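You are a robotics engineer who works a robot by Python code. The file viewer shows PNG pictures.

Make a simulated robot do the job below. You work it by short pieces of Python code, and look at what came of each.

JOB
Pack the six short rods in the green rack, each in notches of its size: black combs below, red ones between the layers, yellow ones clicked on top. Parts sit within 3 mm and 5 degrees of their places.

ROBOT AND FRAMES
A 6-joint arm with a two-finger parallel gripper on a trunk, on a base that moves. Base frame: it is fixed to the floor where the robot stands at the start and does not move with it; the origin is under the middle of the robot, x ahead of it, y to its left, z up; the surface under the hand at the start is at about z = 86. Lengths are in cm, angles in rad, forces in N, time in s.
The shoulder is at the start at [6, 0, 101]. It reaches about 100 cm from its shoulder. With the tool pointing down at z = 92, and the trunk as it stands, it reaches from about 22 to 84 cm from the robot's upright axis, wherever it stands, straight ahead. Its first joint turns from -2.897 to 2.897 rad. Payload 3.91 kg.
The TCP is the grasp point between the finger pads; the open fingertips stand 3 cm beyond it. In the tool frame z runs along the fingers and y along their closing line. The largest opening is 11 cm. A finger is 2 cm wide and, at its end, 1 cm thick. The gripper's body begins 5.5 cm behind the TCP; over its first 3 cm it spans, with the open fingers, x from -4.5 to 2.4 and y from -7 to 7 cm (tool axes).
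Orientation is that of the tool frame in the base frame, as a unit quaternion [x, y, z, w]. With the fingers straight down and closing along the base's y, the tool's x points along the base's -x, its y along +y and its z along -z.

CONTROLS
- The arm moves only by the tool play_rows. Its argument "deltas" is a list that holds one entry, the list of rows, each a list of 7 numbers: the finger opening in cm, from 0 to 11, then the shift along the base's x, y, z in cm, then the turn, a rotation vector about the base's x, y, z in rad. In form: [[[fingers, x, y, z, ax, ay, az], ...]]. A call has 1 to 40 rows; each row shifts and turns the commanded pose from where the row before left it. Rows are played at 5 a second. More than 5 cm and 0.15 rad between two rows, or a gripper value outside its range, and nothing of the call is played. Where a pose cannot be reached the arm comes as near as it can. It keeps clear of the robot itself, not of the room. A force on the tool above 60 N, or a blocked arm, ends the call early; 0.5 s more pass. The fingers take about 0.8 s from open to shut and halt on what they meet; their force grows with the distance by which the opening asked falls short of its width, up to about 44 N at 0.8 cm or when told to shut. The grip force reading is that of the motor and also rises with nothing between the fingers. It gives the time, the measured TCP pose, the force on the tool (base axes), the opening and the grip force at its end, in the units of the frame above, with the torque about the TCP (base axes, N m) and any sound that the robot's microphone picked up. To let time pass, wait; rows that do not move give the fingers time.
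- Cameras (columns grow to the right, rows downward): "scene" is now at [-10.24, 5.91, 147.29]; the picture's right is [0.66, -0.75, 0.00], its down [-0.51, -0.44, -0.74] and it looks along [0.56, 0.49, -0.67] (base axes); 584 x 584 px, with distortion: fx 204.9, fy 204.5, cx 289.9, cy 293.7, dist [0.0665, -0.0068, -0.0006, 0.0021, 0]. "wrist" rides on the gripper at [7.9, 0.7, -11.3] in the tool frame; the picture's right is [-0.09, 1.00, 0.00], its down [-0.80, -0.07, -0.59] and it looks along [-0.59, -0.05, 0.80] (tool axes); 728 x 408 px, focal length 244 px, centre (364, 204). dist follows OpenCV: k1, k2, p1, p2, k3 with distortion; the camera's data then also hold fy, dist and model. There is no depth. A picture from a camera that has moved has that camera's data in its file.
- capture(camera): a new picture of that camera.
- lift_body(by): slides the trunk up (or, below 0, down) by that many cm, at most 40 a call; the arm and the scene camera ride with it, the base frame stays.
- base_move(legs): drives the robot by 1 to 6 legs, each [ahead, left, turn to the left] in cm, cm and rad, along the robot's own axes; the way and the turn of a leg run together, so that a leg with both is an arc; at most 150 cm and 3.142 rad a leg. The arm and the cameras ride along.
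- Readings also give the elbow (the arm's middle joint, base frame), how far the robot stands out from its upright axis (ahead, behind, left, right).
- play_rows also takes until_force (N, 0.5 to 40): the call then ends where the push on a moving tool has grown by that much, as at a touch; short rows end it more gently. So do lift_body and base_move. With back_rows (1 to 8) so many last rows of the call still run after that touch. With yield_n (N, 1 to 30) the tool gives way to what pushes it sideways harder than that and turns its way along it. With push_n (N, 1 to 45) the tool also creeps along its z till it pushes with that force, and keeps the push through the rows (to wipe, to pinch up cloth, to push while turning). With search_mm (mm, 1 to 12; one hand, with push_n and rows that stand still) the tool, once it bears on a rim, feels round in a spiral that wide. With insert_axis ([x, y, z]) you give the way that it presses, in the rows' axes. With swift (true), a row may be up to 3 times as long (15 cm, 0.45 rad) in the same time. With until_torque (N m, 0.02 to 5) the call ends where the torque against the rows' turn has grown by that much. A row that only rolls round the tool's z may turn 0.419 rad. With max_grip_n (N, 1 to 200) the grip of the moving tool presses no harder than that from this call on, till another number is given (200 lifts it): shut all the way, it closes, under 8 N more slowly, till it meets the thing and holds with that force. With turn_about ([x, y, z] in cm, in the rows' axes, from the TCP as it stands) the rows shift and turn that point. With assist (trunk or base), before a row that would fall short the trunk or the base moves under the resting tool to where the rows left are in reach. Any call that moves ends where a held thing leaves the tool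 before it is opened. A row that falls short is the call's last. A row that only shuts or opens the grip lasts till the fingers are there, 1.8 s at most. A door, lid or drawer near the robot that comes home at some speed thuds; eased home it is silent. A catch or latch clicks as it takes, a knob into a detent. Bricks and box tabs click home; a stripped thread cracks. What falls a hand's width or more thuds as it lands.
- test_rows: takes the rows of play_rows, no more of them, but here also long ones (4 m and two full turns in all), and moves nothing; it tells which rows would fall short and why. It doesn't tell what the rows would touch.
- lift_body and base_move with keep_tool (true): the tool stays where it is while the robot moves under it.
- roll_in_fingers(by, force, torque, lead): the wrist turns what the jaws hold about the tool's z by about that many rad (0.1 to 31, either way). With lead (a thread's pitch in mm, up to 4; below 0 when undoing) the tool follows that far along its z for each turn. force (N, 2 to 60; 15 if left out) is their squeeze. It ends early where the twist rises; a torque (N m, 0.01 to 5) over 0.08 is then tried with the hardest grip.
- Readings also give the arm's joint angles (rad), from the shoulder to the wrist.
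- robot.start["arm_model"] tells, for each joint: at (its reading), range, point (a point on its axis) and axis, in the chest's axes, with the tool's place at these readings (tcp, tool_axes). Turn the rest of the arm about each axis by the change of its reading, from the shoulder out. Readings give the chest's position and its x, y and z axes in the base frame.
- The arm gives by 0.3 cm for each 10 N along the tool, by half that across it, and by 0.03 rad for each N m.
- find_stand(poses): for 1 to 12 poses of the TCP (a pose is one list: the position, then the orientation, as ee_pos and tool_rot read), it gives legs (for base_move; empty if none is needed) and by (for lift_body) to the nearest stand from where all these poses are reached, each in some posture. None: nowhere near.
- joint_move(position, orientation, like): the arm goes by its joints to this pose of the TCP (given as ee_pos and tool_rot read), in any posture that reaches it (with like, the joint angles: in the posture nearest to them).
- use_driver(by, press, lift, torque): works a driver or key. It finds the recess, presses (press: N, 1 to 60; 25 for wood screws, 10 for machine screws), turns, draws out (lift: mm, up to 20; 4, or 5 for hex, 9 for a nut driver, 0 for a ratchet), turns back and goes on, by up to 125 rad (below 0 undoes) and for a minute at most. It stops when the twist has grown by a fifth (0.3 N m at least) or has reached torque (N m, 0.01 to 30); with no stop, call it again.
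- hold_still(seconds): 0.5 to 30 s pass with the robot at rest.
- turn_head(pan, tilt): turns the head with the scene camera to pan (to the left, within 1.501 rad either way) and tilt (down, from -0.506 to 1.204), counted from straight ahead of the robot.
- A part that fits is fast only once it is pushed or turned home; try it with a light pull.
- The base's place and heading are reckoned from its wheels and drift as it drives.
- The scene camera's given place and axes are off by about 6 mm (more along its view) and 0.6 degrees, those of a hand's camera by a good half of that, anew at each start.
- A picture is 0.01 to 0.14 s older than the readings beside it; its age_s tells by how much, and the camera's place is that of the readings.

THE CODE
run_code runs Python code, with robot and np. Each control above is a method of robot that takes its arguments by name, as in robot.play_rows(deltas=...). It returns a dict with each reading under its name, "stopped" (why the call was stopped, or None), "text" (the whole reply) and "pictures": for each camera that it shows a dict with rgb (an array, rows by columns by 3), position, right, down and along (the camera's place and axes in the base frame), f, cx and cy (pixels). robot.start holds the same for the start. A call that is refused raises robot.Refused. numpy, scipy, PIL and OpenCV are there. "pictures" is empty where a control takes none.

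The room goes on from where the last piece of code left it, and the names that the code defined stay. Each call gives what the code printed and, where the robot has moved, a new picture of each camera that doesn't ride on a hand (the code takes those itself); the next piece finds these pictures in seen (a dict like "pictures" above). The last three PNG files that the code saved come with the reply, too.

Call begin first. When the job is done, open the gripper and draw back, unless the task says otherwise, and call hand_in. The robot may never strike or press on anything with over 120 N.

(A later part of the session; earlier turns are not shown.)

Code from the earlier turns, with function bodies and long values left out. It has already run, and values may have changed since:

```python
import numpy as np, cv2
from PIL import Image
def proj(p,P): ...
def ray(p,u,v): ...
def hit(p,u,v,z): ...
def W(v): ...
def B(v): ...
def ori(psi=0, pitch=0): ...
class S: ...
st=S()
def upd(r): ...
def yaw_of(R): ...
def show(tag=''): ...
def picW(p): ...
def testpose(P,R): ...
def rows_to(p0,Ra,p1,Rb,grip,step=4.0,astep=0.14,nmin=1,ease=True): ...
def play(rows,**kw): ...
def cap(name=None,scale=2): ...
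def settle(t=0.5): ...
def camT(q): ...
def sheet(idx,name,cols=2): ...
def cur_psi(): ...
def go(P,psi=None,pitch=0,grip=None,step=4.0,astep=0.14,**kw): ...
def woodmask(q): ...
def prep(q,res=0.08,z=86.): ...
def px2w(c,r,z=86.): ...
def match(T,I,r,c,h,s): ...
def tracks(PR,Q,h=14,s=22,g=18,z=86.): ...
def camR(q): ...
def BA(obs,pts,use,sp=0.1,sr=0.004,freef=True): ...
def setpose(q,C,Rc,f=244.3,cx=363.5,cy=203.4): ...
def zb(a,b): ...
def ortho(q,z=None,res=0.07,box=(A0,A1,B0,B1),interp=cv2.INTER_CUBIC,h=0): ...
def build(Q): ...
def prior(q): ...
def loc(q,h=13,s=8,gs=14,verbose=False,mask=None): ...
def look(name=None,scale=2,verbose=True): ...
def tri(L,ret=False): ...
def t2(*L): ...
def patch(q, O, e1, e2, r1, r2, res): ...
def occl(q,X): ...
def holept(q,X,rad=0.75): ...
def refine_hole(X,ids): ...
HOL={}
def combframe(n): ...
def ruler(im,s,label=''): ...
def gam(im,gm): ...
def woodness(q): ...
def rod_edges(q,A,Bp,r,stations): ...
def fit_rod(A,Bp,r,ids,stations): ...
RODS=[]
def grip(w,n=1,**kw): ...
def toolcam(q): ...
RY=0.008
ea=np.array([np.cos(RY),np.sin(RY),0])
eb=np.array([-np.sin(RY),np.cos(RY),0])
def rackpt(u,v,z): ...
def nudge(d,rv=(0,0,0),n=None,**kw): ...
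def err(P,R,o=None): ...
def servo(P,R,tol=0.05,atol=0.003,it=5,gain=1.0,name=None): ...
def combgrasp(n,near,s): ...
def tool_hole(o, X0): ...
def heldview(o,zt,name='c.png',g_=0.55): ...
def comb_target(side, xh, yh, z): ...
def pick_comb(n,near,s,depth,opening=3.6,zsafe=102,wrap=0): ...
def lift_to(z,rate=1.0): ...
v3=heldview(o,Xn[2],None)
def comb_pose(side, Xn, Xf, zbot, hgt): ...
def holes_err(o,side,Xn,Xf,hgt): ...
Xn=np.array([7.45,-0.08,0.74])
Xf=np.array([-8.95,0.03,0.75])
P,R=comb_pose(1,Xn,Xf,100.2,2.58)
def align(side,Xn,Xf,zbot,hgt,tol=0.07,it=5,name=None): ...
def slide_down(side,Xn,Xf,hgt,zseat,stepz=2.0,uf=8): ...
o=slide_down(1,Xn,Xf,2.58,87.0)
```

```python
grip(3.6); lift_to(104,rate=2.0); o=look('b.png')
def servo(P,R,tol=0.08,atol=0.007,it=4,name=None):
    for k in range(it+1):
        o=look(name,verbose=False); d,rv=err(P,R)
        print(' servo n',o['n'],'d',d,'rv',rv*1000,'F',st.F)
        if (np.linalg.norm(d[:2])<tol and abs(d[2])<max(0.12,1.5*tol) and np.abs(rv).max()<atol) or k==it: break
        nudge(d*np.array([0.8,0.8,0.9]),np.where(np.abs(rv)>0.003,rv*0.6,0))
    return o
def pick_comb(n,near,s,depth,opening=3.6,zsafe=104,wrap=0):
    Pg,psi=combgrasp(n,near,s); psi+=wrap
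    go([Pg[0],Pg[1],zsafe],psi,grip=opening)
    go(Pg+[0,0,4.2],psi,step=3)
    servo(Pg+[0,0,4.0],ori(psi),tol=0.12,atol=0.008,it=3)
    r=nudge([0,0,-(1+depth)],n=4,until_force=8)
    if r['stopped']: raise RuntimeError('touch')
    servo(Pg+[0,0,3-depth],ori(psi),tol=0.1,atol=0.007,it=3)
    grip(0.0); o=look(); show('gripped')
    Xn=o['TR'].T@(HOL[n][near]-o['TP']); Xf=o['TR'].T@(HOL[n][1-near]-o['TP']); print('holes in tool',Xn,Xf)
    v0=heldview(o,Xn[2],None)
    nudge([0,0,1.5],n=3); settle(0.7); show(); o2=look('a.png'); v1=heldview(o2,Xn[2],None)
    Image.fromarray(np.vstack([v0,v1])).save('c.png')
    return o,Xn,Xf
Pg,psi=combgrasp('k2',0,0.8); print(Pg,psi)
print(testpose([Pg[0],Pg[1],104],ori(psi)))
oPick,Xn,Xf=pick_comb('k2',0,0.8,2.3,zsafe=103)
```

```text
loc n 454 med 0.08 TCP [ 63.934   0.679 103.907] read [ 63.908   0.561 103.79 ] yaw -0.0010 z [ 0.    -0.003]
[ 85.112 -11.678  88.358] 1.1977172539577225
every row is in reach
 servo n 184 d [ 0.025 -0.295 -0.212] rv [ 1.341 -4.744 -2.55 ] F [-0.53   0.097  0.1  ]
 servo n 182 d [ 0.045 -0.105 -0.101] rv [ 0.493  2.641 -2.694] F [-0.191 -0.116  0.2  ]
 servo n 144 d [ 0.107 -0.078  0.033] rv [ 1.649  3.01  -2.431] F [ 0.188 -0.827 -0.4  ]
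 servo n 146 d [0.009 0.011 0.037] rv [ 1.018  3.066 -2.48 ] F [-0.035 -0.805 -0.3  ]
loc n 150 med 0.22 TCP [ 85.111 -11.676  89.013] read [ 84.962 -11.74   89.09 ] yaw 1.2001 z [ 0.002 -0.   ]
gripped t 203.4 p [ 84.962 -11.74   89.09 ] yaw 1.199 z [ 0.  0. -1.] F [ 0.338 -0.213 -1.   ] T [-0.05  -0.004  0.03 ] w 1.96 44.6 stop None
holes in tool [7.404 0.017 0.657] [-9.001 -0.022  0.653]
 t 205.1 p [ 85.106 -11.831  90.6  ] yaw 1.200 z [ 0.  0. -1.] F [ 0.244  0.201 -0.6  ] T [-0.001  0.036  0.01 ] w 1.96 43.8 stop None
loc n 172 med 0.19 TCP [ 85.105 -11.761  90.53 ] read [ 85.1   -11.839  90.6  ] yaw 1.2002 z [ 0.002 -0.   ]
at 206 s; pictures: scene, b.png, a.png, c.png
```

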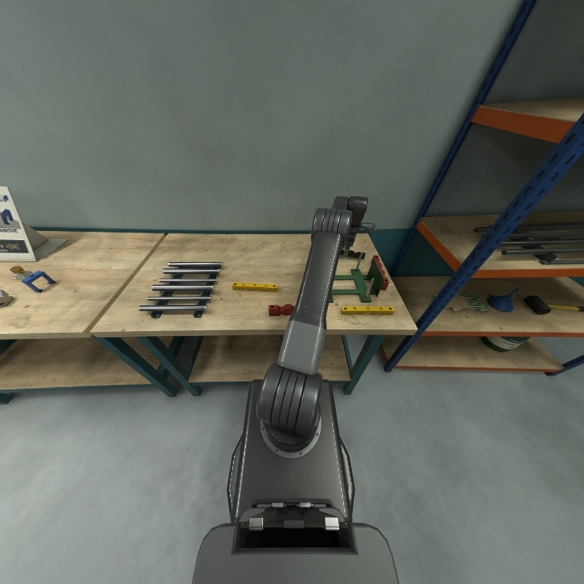

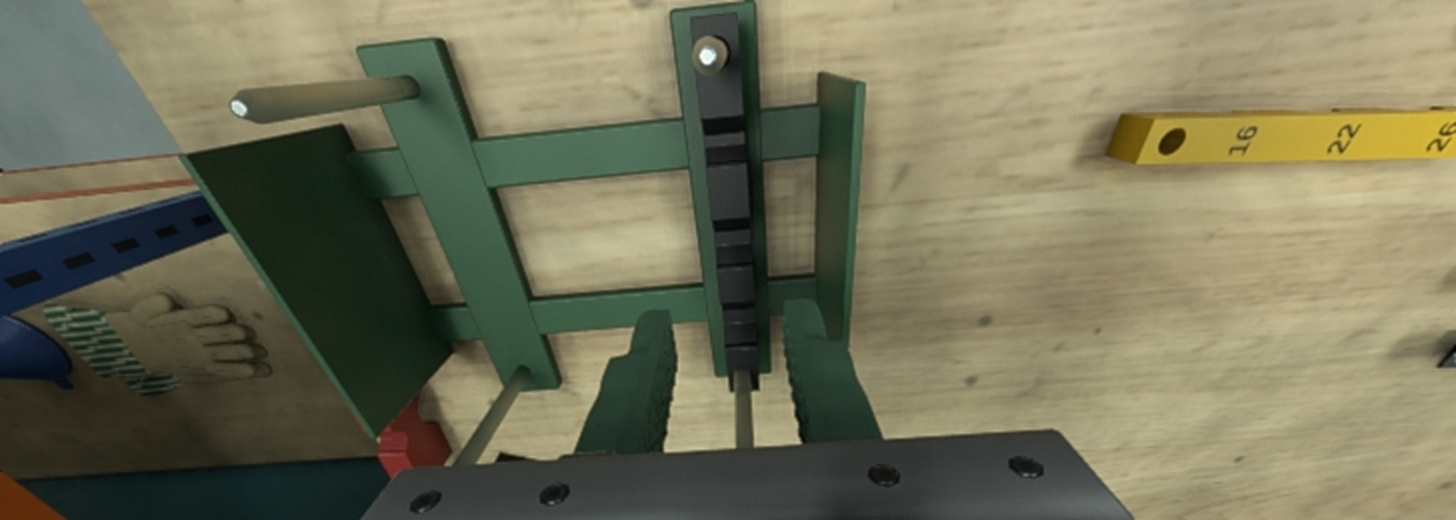

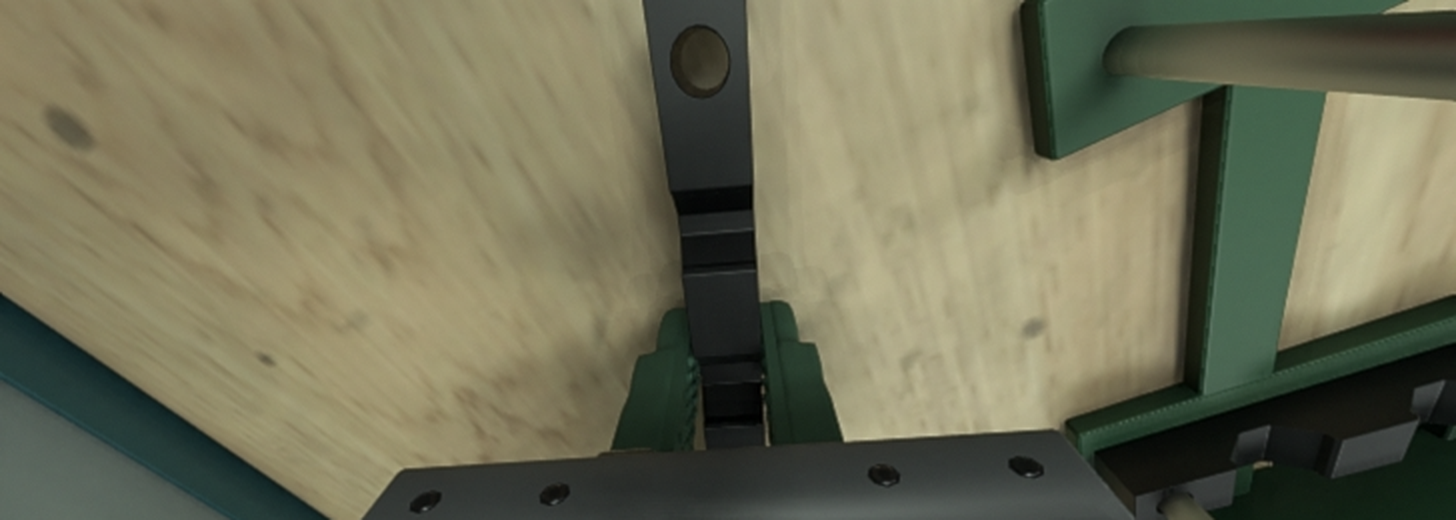

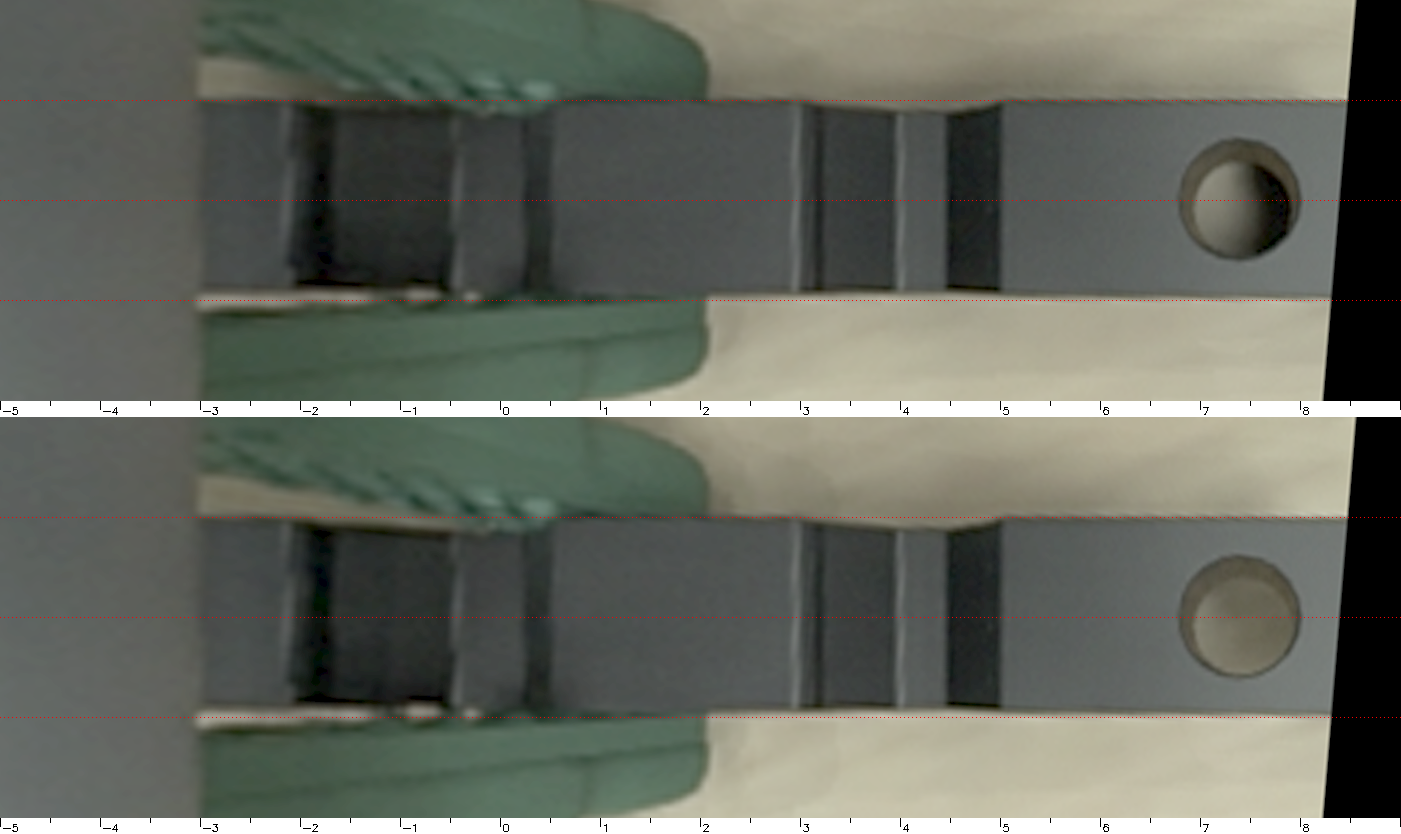

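```python
def carry_comb(side,Xn,Xf,hgt,ztravel=100.2,via=None):
    P,R=comb_pose(side,Xn,Xf,ztravel,hgt)
    lift_to(P[2]); 
    if via is not None: go([via[0],via[1],P[2]],via[2],step=2.0,astep=0.08)
    go(P,yaw_of(R),step=2.0,astep=0.08); o=look(); show(); print(holes_err(o,side,Xn,Xf,hgt))
    return o
Xn=np.array([7.39,-0.01,0.655]); Xf=np.array([-9.01,-0.055,0.655])
o=carry_comb(-1,Xn,Xf,2.58); v0=heldview(o,Xn[2],None)
align(-1,Xn,Xf,98.1,2.58)
r=nudge([0,0,-2.0],n=5,until_force=6); show(); o=look('a.png'); print(holes_err(o,-1,Xn,Xf,2.58))
Image.fromarray(np.vstack([v0,heldview(o,Xn[2],None)])).save('c.png')
```

```text
loc n 221 med 0.08 TCP [ 64.025 -14.273 103.527] read [ 64.073 -14.398 103.57 ] yaw 0.0075 z [-0.004 -0.003]
 t 213.1 p [ 64.073 -14.398 103.57 ] yaw 0.007 z [-0.004 -0.005 -1.   ] F [ 0.107  0.169 -1.1  ] T [ 0.001 -0.036 -0.04 ] w 1.96 43.6 stop None
[[  0.023   0.079 100.318]
 [  0.024   0.026 100.261]]
 n 225 holes [  0.025   0.08  100.318] [  0.026   0.029 100.26 ] rv [ 2.657 -3.504  3.109] F [-0.204 -0.699 -0.7  ]
 n 141 holes [ 0.048  0.103 98.124] [ 0.048  0.052 98.078] rv [ 2.865 -2.773  3.157] F [ 0.022  0.223 -0.5  ]
 n 139 holes [ 0.051  0.101 98.126] [ 0.051  0.05  98.074] rv [ 2.669 -3.16   3.113] F [ 0.254 -0.16  -0.9  ]
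 n 136 holes [ 0.049 -0.063 98.081] [ 0.048  0.03  98.013] rv [ 1.862 -4.109 -5.657] F [-0.254  0.16  -1.   ]
 n 143 holes [-0.095 -0.051 98.122] [-0.096  0.041 98.169] rv [ 0.752  2.899 -5.591] F [-0.658 -0.295 -1.4  ]
 n 144 holes [-0.099  0.02  98.103] [-0.099 -0.031 98.141] rv [0.027 2.323 3.16 ] F [ 0.066  0.668 -0.5  ]
 t 220.5 p [ 63.945 -14.601  99.33 ] yaw 0.008 z [ 0.002  0.001 -1.   ] F [-0.225  2.269 -1.3  ] T [ 0.049 -0.054  0.04 ] w 1.96 44.6 stop None
loc n 85 med 0.09 TCP [ 63.922 -14.425  99.315] read [ 63.953 -14.606  99.33 ] yaw 0.0087 z [0.001 0.002]
[[-0.065 -0.068 96.074]
 [-0.065 -0.102 96.087]]
at 221 s; pictures: scene, a.png, c.png
```

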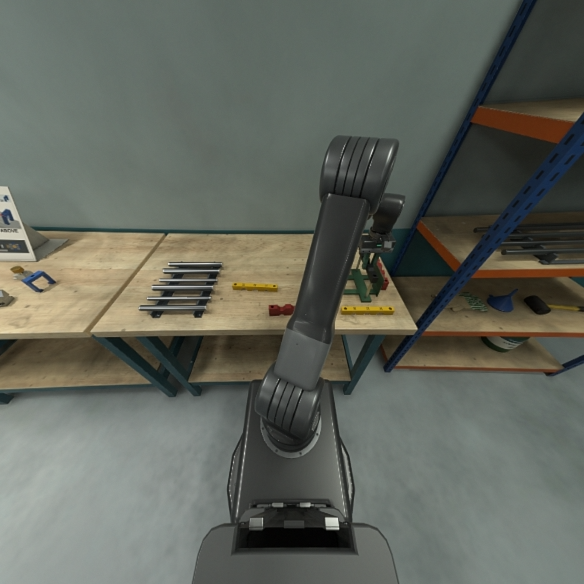

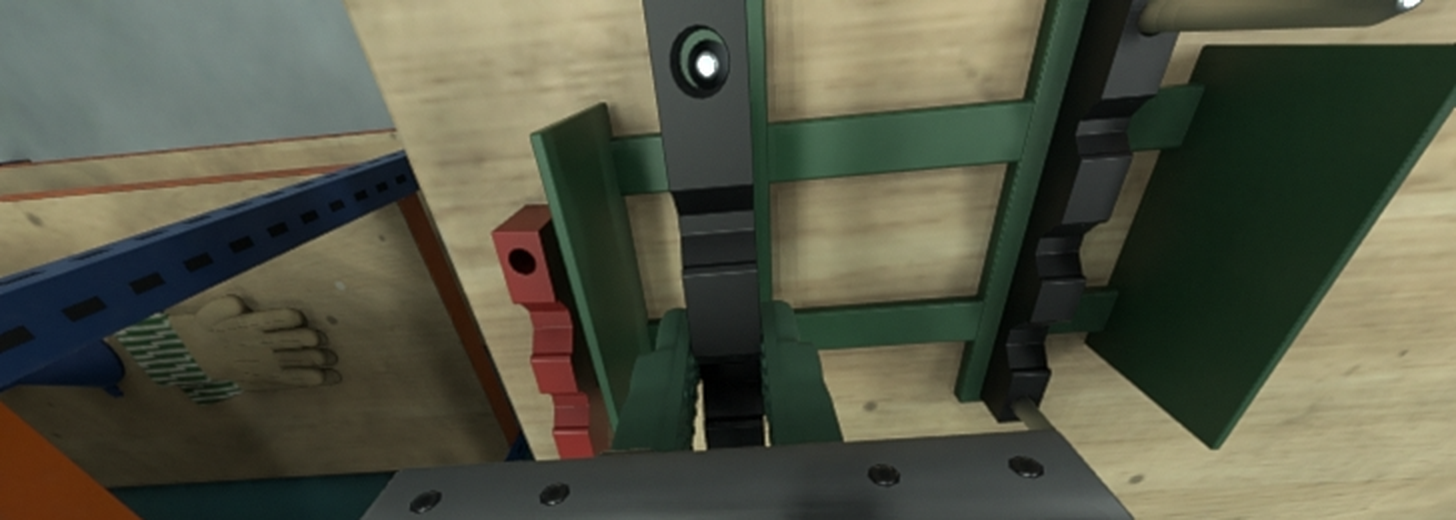

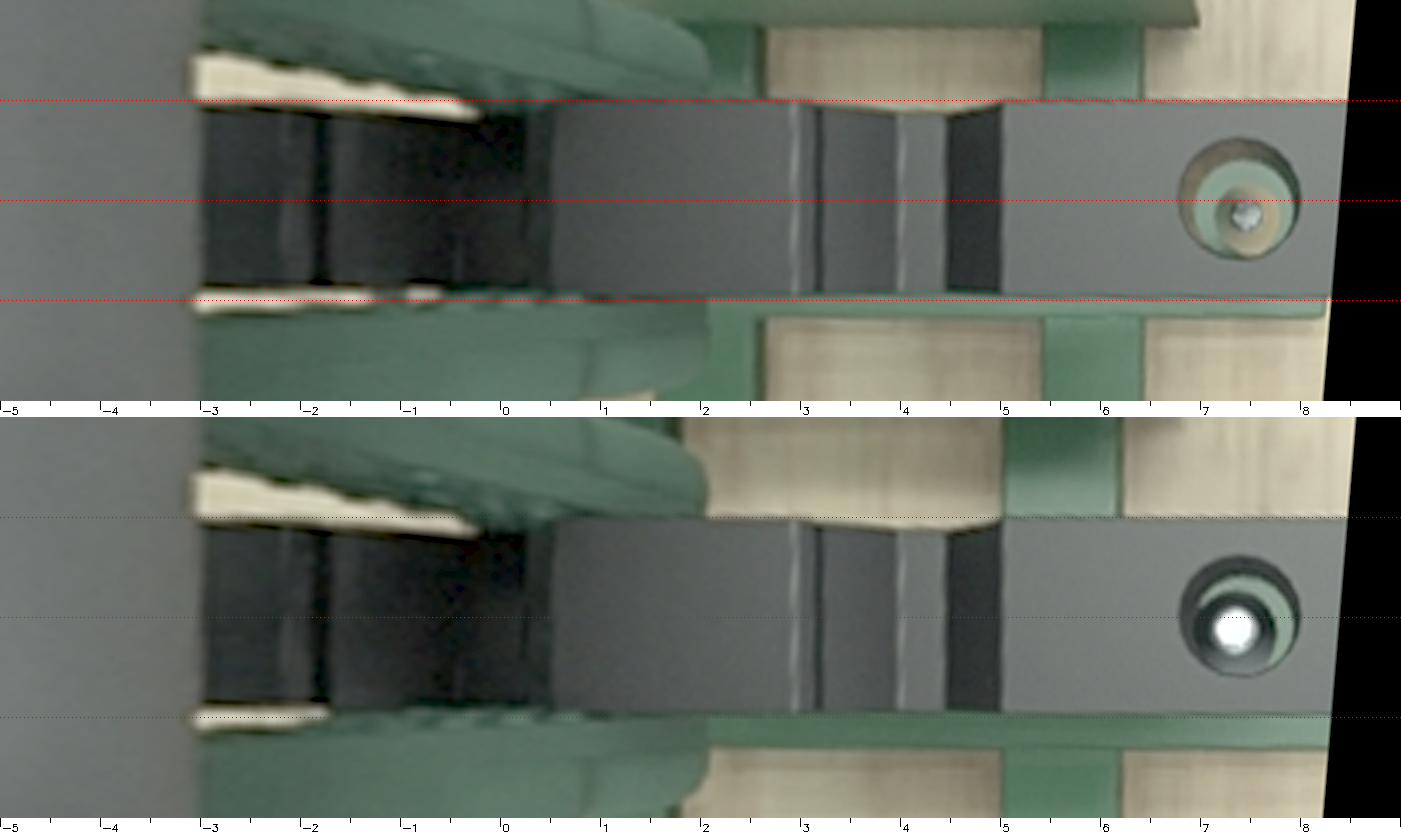

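```python
o=slide_down(-1,Xn,Xf,2.58,87.0); look('a.png'); show()
```

```text
n 36 holes [-0.017 -0.067 93.991] [-0.017 -0.102 94.014] F [-0.624  0.511 -1.3  ] T [-0.001  0.036  0.1  ] []
 n 15 holes [ 0.06   0.    91.979] [ 0.06  -0.052 92.015] F [-0.583  0.013 -0.9  ] T [0.005 0.008 0.05 ] []
 n 14 holes [-0.091  0.104 90.131] [-0.091  0.072 90.144] F [ 0.053  0.085 -1.1  ] T [ 0.004 -0.05   0.   ] []
 n 10 holes [ 0.082  0.016 88.047] [ 0.082 -0.02  88.07 ] F [-0.298 -0.285 -1.5  ] T [-0.031  0.008 -0.02 ] []
 n 8 holes [ 0.07  -0.015 87.545] [ 0.07  -0.076 87.598] F [-0.147  0.329 -0.6  ] T [-0.025  0.016  0.02 ] []
STOPPED stopped in row 6: the force on the tool changed by as much as was asked; the commanded pose now lies on the row's line, as far along as the tool got
 n 12 holes [-0.094  0.136 87.007] [-0.094  0.113 87.053] F [ 0.201 -0.244 -0.2  ] T [-0.022  0.002  0.05 ] []
loc n 12 med 0.26 TCP [ 63.886 -14.206  90.27 ] read [ 63.899 -14.335  90.35 ] yaw 0.0094 z [ 0.003 -0.   ]
 t 232.2 p [ 63.899 -14.335  90.35 ] yaw 0.008 z [ 0.001 -0.002 -1.   ] F [ 0.367 -1.294 -0.1  ] T [ 0.008 -0.005  0.02 ] w 1.96 44.0 stop None
at 232 s; pictures: scene, a.png
```

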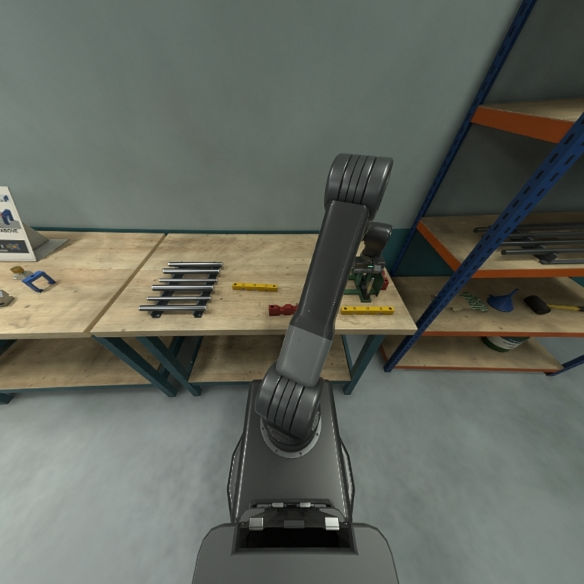

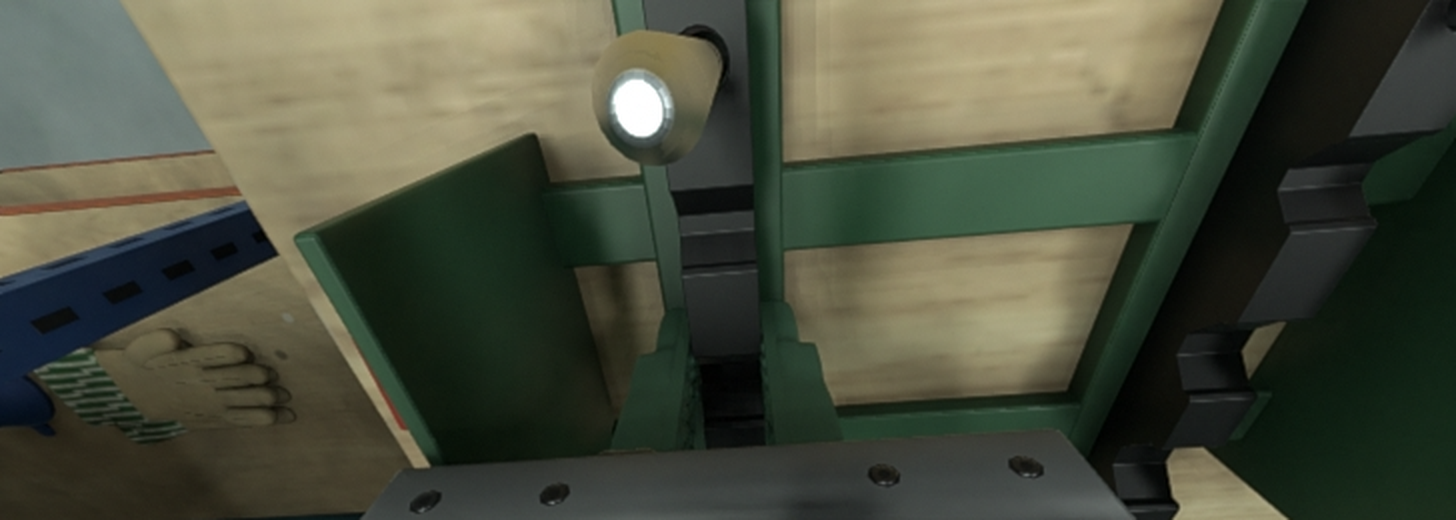

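```python
grip(3.6); lift_to(105,rate=2.0); go([64,-7,108],0); o=look('b.png')
def rackview(o,z,name=None,g_=0.6,res=1/40):
    im,s_,t_=patch(o,rackpt(0,0,z),eb,ea,(-14,14),(-10.5,10.5),res); im=gam(im,g_)
    for u in(-4.8,0,4.8): im[int(round((u+10.5)/res)),::6]=[255,0,0]
    for v in(-12,12): im[::6,int(round((v+14)/res))]=[255,0,0]
    im=ruler(im,s_)
    if name: Image.fromarray(im).save(name)
    return im
rackview(o,89.6,'c.png')
RD=[2.2,1.6,2.6,1.6,2.6,2.2]
def rodcentre(k):
    A,Bp,r,_,_=RODS[k]; e=(Bp-A)/np.linalg.norm(Bp-A); bc=58.87+0.0055*(A[0]-49.9); return A+e*(bc-A[1])
def pick_rod(k,below=1.6):
    Cn=rodcentre(k); psi=np.pi/2+0.0054; d=RD[k]
    Pg=Cn+[0,0,3-below]
    go([Pg[0],Pg[1],102.5],psi,grip=d+1.2)
    go(Pg+[0,0,below+2.2],psi,step=3)
    servo(Pg+[0,0,below+2.0],ori(psi),tol=0.12,atol=0.008,it=3)
    r=nudge([0,0,-(below+2.0)],n=5,until_force=8)
    if r['stopped']: raise RuntimeError('touch')
    servo(Pg,ori(psi),tol=0.1,atol=0.007,it=3)
    grip(0.0); o=look(); show('gripped')
    Xc=o['TR'].T@(Cn-o['TP']); print('rod centre in tool',Xc)
    v0=heldview(o,Xc[2],None)
    nudge([0,0,0.8],n=4); settle(1.0); show(); o2=look(); 
    nudge([0,0,1.2],n=3); settle(1.0); show(); o2=look('a.png'); v1=heldview(o2,Xc[2],None)
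    return o,Xc,np.vstack([v0,v1])
go([66,20,106],np.pi/2)
oPick,Xc,im=pick_rod(4)
```

```text
loc n 573 med 0.08 TCP [ 64.235  -7.163 107.975] read [ 64.152  -7.31  108.   ] yaw -0.0009 z [ 0.001 -0.001]
 servo n 198 d [-0.073 -0.347  0.057] rv [ 1.532  3.345 -1.946] F [ 0.223 -0.022  0.3  ]
 servo n 196 d [ 0.127 -0.031 -0.024] rv [ 1.586  2.642 -2.066] F [-0.191 -0.116  0.5  ]
 servo n 194 d [ 0.035 -0.022 -0.001] rv [ 1.977  2.615 -1.981] F [0.436 0.317 0.1  ]
 servo n 127 d [-0.017 -0.002 -0.016] rv [ 0.645  3.053 -2.773] F [0.244 0.201 0.4  ]
loc n 128 med 0.15 TCP [70.682 58.991 90.29 ] read [70.661 58.93  90.14 ] yaw 1.5784 z [ 0.001 -0.003]
gripped t 251.5 p [70.661 58.93  90.14 ] yaw 1.578 z [-0.002 -0.005 -1.   ] F [-3.742 -0.125  1.   ] T [ 0.005  0.008 -0.05 ] w 2.56 44.3 stop None
rod centre in tool [ 0.003 -0.016  1.402]
 t 253.8 p [70.875 59.008 90.76 ] yaw 1.578 z [ 0.    -0.004 -1.   ] F [ -0.423   0.266 -10.6  ] T [-0.002 -0.022  0.03 ] w 2.56 43.2 stop None
loc n 133 med 0.13 TCP [70.784 58.899 90.865] read [70.87  58.999 90.76 ] yaw 1.5787 z [ 0.001 -0.002]
 t 256.3 p [70.955 59.04  92.37 ] yaw 1.578 z [ 0.    -0.004 -1.   ] F [ -1.335   0.132 -10.1  ] T [0.002 0.022 0.   ] w 2.56 44.3 stop None
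loc n 164 med 0.11 TCP [70.836 58.973 92.244] read [70.955 59.04  92.37 ] yaw 1.5785 z [ 0.002 -0.003]
at 257 s; pictures: scene, b.png, c.png, a.png
```

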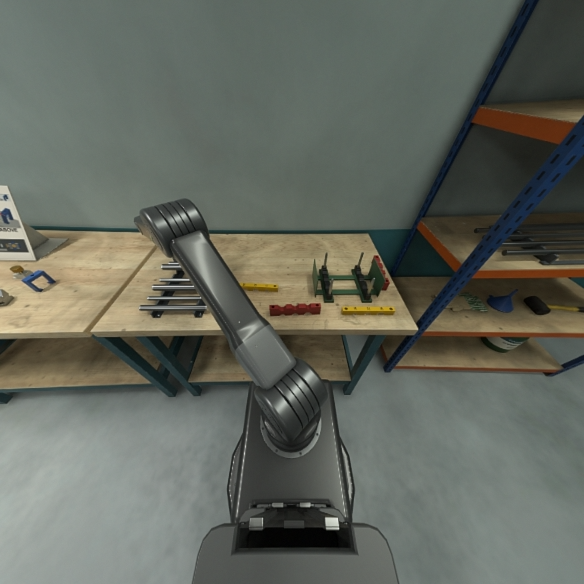

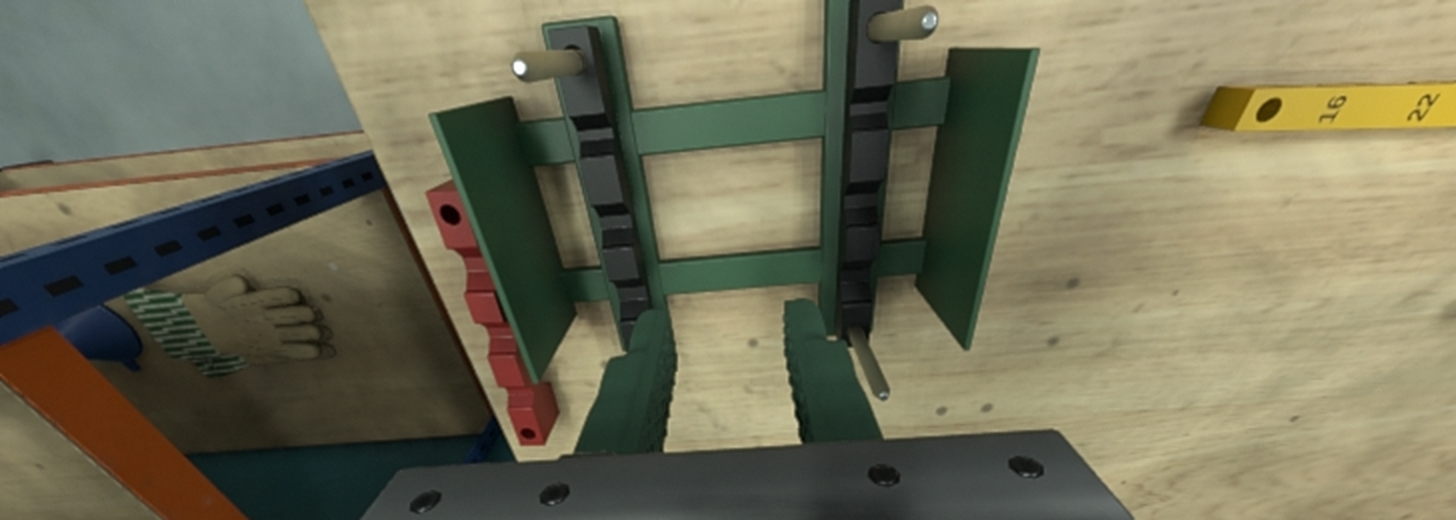

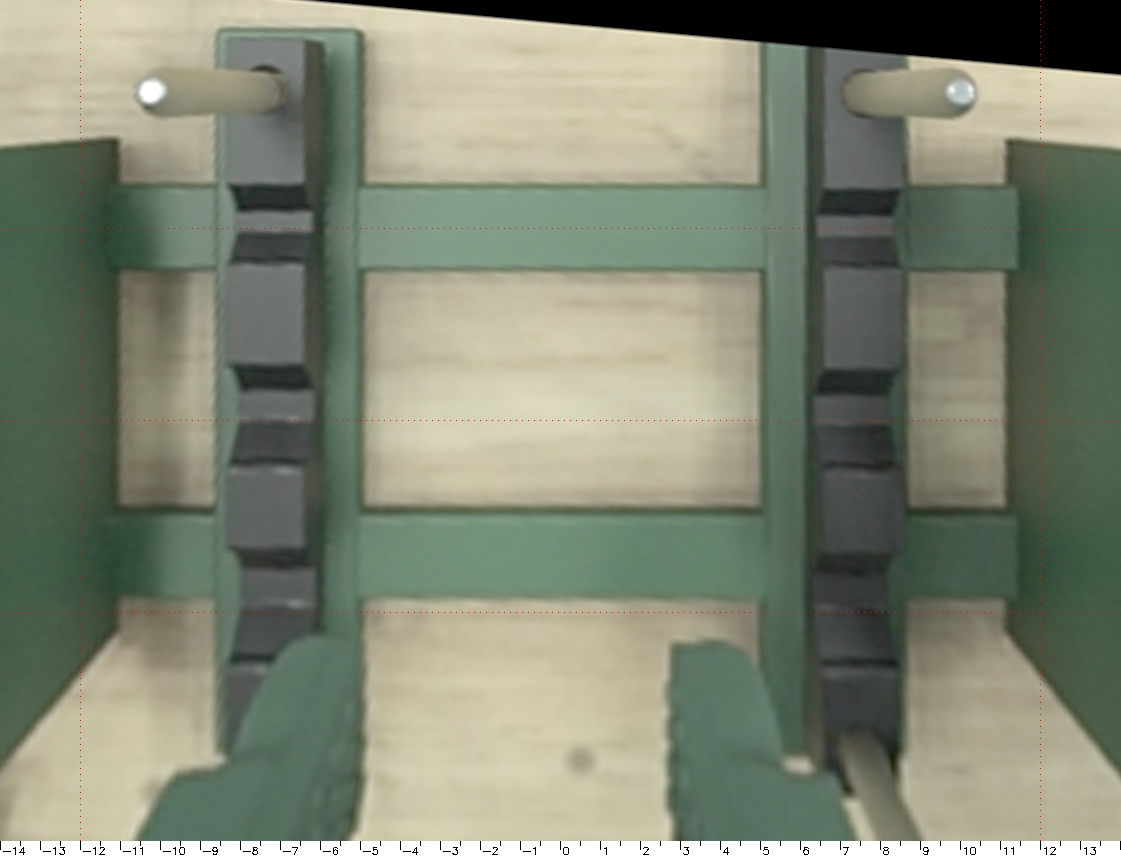

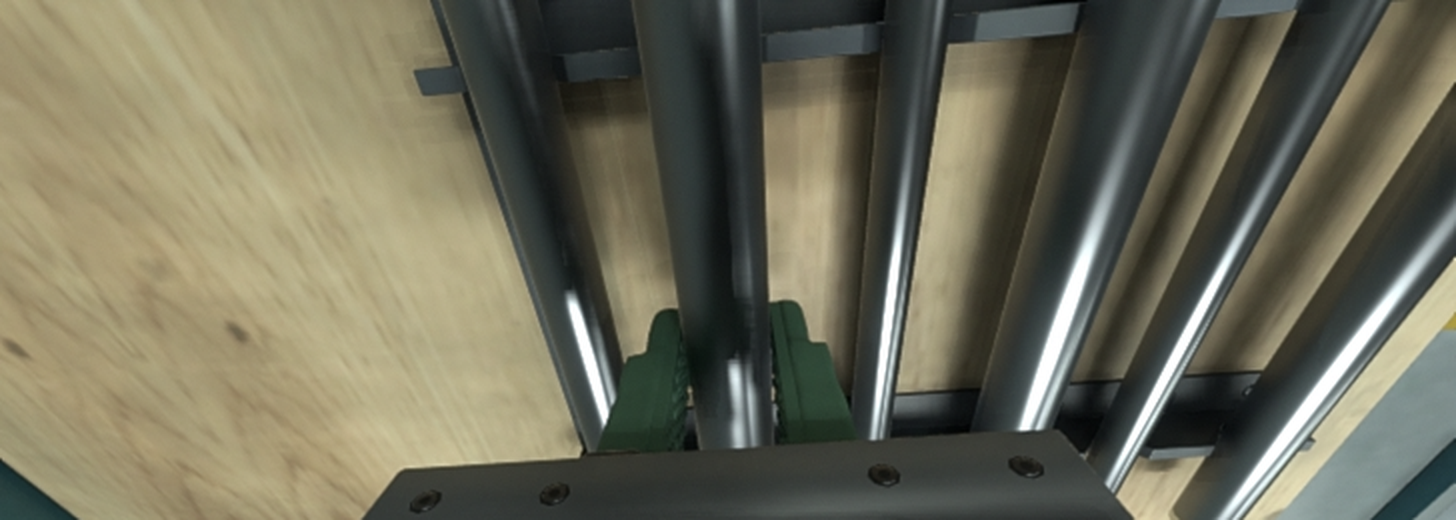

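```python
def rod_pose(u,Xc,z):
    R=ori(np.pi/2+RY); return rackpt(u,0,z)-R@Xc,R
def rod_err(o,u,Xc):
    out=[]
    for sx in(12,-12):
        Pw=o['TP']+o['TR']@(Xc+[sx,0,0]); d=Pw-rackpt(u,-sx,0); out.append([d@ea,d@eb,d[2]])
    return np.array(out)
def hv(o,Xc):
    im,s_,t_=patch(toolcam(o),[0,0,Xc[2]],[1,0,0],[0,1,0],(-4,8.5),(-2,2),1/70); im=gam(im,0.7)
    for y in(0,): im[140,::4]=[255,0,0]
    return im
def carry_rod(u,Xc,d,zt=101.8):
    v=[hv(st.o,Xc)]
    P,R=rod_pose(u,Xc,zt)
    lift_to(95,0.8); show(); lift_to(P[2]); o=look(); v.append(hv(o,Xc))
    go(P,yaw_of(R),step=2.0,astep=0.08); o=look('a.png'); show(); print(rod_err(o,u,Xc)); v.append(hv(o,Xc))
    for im in v:
        for sg in(-1,1): im[int(round(140+sg*d/2*70)),::4]=[255,255,0]
    Image.fromarray(np.vstack(v)).save('c.png')
carry_rod(4.8,Xc,2.6)
```

```text
t 258.4 p [70.836 58.926 95.01 ] yaw 1.578 z [ 0.    -0.004 -1.   ] F [ 0.373  0.592 -9.   ] T [-0.045  0.004  0.   ] w 2.56 44.5 stop None
loc n 334 med 0.09 TCP [ 70.783  58.882 103.239] read [ 70.699  58.765 103.09 ] yaw 1.5782 z [ 0.001 -0.003]
loc n 399 med 0.09 TCP [ 69.919  -6.541 103.118] read [ 69.893  -6.6   103.12 ] yaw 1.5781 z [-0.     0.009]
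 t 270.5 p [ 69.893  -6.6   103.12 ] yaw 1.578 z [-0.     0.009 -1.   ] F [ -0.232   0.382 -10.7  ] T [ 0.031 -0.008 -0.01 ] w 2.56 43.6 stop None
[[  0.388   0.258 101.607]
 [  0.405   0.257 101.824]]
at 271 s; pictures: scene, a.png, c.png
```

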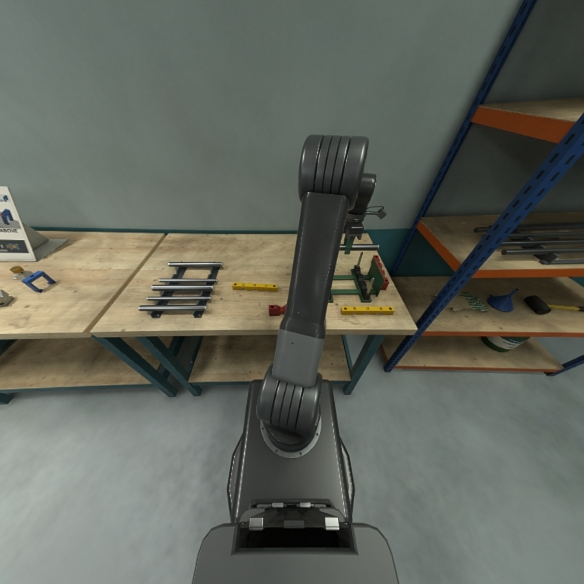

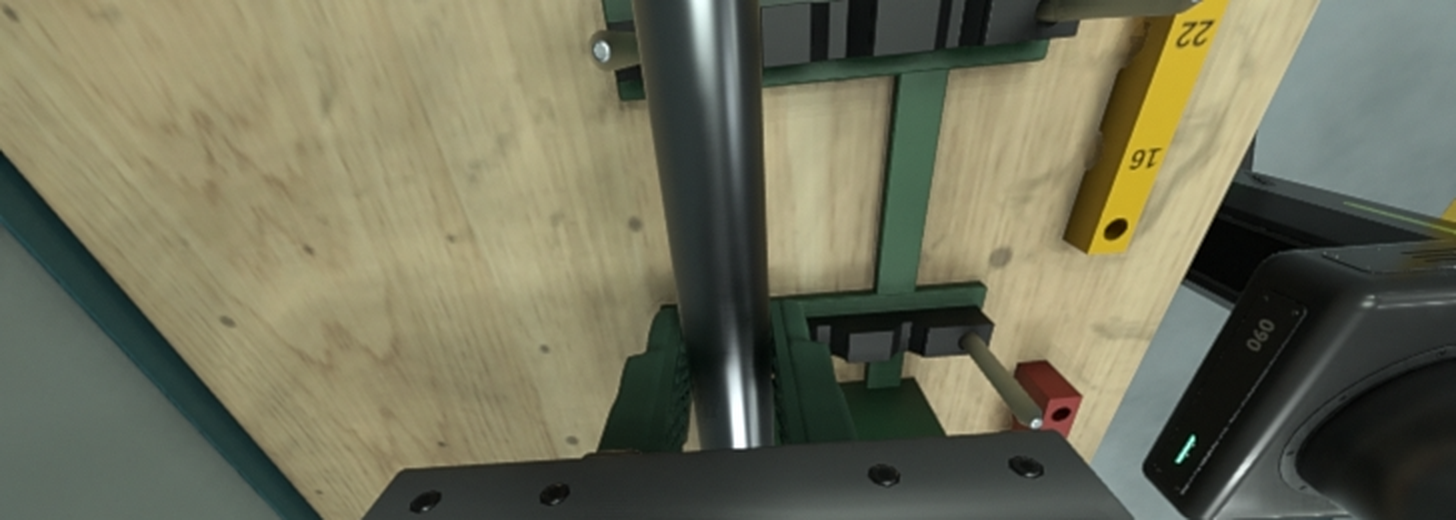

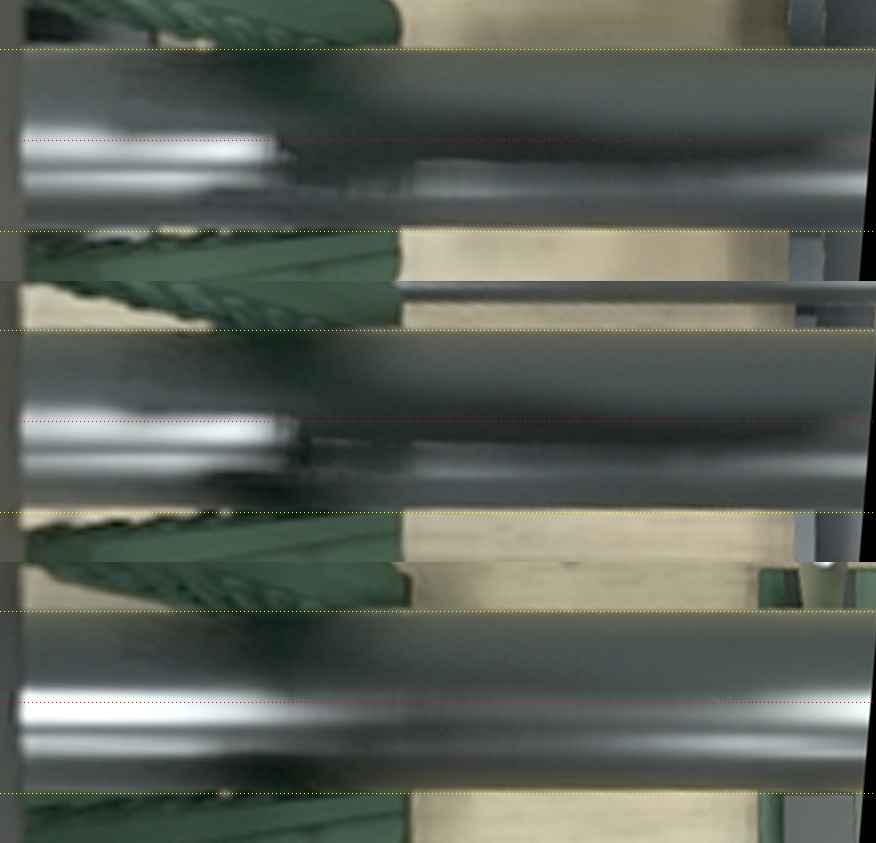

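```python
def rod_step(u,Xc,z,uf=6,rowlen=0.5,gain=0.8):
    o=st.o; E=rod_err(o,u,Xc); P,R=rod_pose(u,Xc,z); d,rv=err(P,R)
    d[:2]*=gain; rr=np.where(np.abs(rv)>0.003,rv*0.6,0)
    kw={'until_force':uf} if d[2]<-0.3 else {}
    r=nudge(d,rr,n=int(max(1,np.ceil(abs(d[2])/rowlen))),**kw)
    o=look(verbose=False); E=rod_err(o,u,Xc); print(' n',o['n'],'ends',E[0],E[1],'F',st.F,'T',st.T)
    return r['stopped'],E
def rod_align(u,Xc,z,tol=0.1,it=4):
    for k in range(it):
        s_,E=rod_step(u,Xc,z)
        if s_: raise RuntimeError('touch')
        if np.abs(E[:,:2]).max()<tol: break
def place_rod(u,Xc,d,zseat):
    rod_align(u,Xc,95.1+d/2+0.7)
    if zseat<92:
        rod_align(u,Xc,93.5,tol=0.15)
    rod_align(u,Xc,zseat+1.2+(d/2-0.8)*0.6,tol=0.1)
    rod_align(u,Xc,zseat+0.55,tol=0.1,it=3)
    s_,E=rod_step(u,Xc,zseat-0.5,uf=4,rowlen=0.12,gain=0.5)
    return s_
print(place_rod(4.8,Xc,2.6,89.4)); look('a.png')
```

```text
n 336 ends [-0.176 -0.01  97.198] [-0.16  -0.01  97.232] F [  0.157  -0.69  -10.1  ] T [ 0.029 -0.03  -0.01 ]
 n 331 ends [-0.065  0.002 97.093] [-0.049  0.002 97.125] F [  0.188  -0.827 -10.5  ] T [-0.005 -0.008 -0.01 ]
 n 232 ends [-0.049 -0.017 93.327] [-0.032 -0.017 93.365] F [ 0.285 -0.298 -9.6  ] T [-0.008  0.005  0.02 ]
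 n 179 ends [-0.009  0.165 90.975] [ 0.01   0.165 91.02 ] F [ 0.019 -0.721 -9.5  ] T [ 0.022 -0.002  0.   ]
 n 179 ends [-0.005 -0.024 90.874] [ 0.016 -0.024 90.915] F [-0.32  -0.508 -9.3  ] T [-0.001  0.036 -0.03 ]
 n 145 ends [-0.001 -0.067 89.961] [ 0.017 -0.067 89.986] F [ -0.085   0.053 -10.1  ] T [-0.005 -0.008  0.02 ]
STOPPED stopped in row 4: the force on the tool changed by as much as was asked; the commanded pose now lies on the row's line, as far along as the tool got
 n 135 ends [-0.061 -0.133 89.627] [-0.033 -0.133 89.639] F [ 0.721  0.019 -8.2  ] T [-0.045  0.004 -0.01 ]
stopped in row 4: the force on the tool changed by as much as was asked; the commanded pose now lies on the row's line, as far along as the tool got
loc n 137 med 0.20 TCP [69.481 -6.919 91.038] read [69.397 -7.032 90.94 ] yaw 1.5776 z [-0.001  0.001]
at 284 s; pictures: scene, a.png
```

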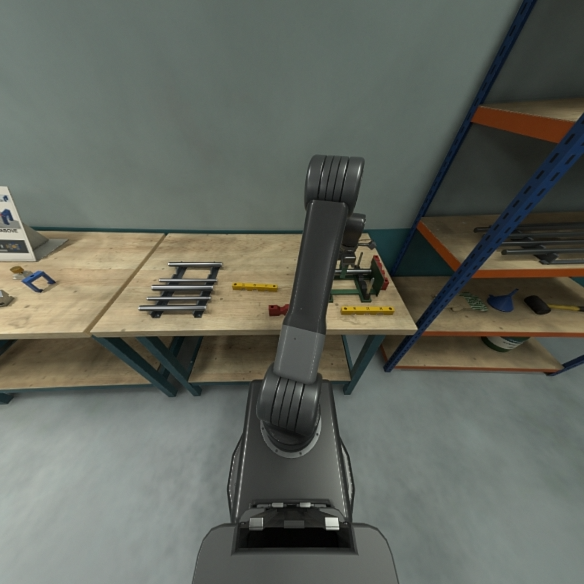

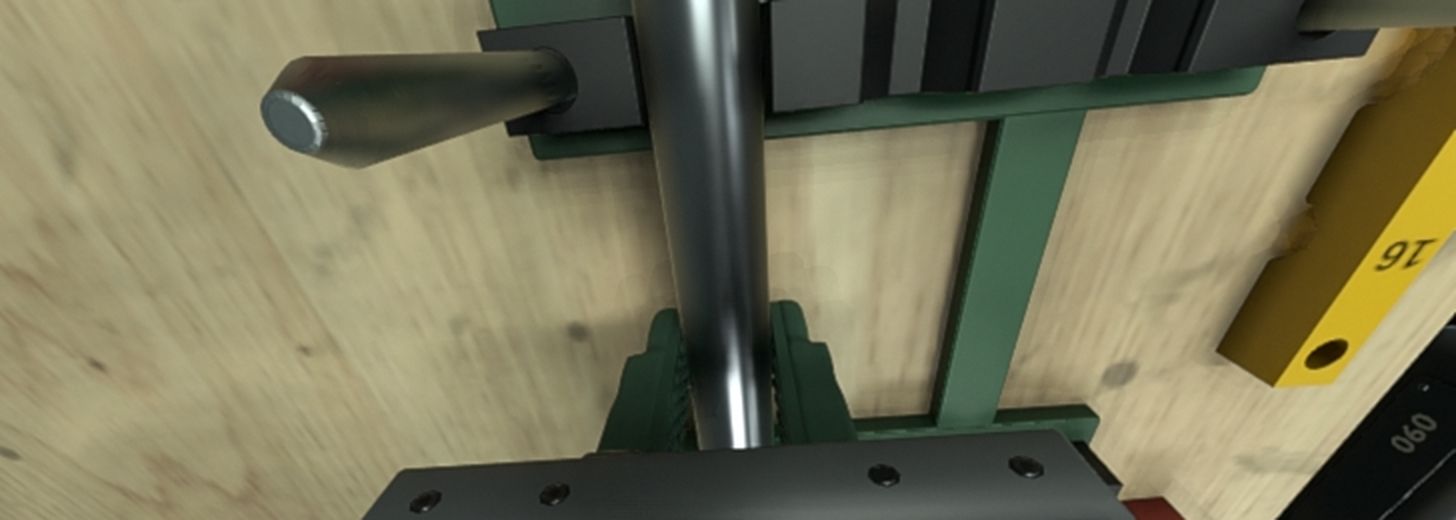

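```python
def seat_rod(u,Xc,d):
    for k in range(3):
        E=rod_err(st.o,u,Xc)
        if abs(E[0,1])<0.08: break
        nudge([0,0,0.15]); nudge([-E[:,0].mean()*0.5,-E[0,1]*0.8,0]); nudge([0,0,-0.15]); o=look(verbose=False); E=rod_err(o,u,Xc); print(' fix',E[0],E[1],st.F)
    for k in range(6):
        if st.F[2]>-2.0: break
        nudge([0,0,-min(0.15,max(0.06,-st.F[2]*0.02))]); o=look(verbose=False); E=rod_err(o,u,Xc); print(' load',E[0],E[1],st.F)
def release_rod(d):
    grip(d+0.9); settle(); show('released'); o=look('a.png')
    r=nudge([0,0,3.5],n=5,until_force=6)
    if r['stopped']: raise RuntimeError('touch')
    lift_to(103,2.0)
seat_rod(4.8,Xc,2.6)
release_rod(2.6); o=look('b.png')
```

```text
fix [-0.058 -0.082 89.685] [-0.043 -0.082 89.725] [ -0.78   1.2  -10.1 ]
 fix [-0.069  0.067 89.709] [-0.053  0.067 89.752] [  0.244   0.201 -10.3  ]
 load [-0.066  0.19  89.637] [-0.041  0.19  89.606] [-0.201  0.244 -8.8  ]
 load [-0.071  0.11  89.633] [-0.047  0.11  89.583] [-0.091  1.357 -3.5  ]
 load [-0.069  0.112 89.633] [-0.046  0.112 89.579] [-0.502 -0.984 -0.2  ]
released t 292.1 p [69.425 -6.612 91.03 ] yaw 1.578 z [-0.005 -0.003 -1.   ] F [0.382 0.232 0.1  ] T [-0.008  0.005  0.02 ] w 3.49 0.1 stop None
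loc n 132 med 0.16 TCP [69.45  -6.606 91.023] read [69.425 -6.612 91.03 ] yaw 1.5782 z [-0.005 -0.001]
loc n 395 med 0.08 TCP [ 69.445  -6.544 103.094] read [ 69.482  -6.577 103.14 ] yaw 1.5781 z [ 0.003 -0.001]
at 297 s; pictures: scene, a.png, b.png
```

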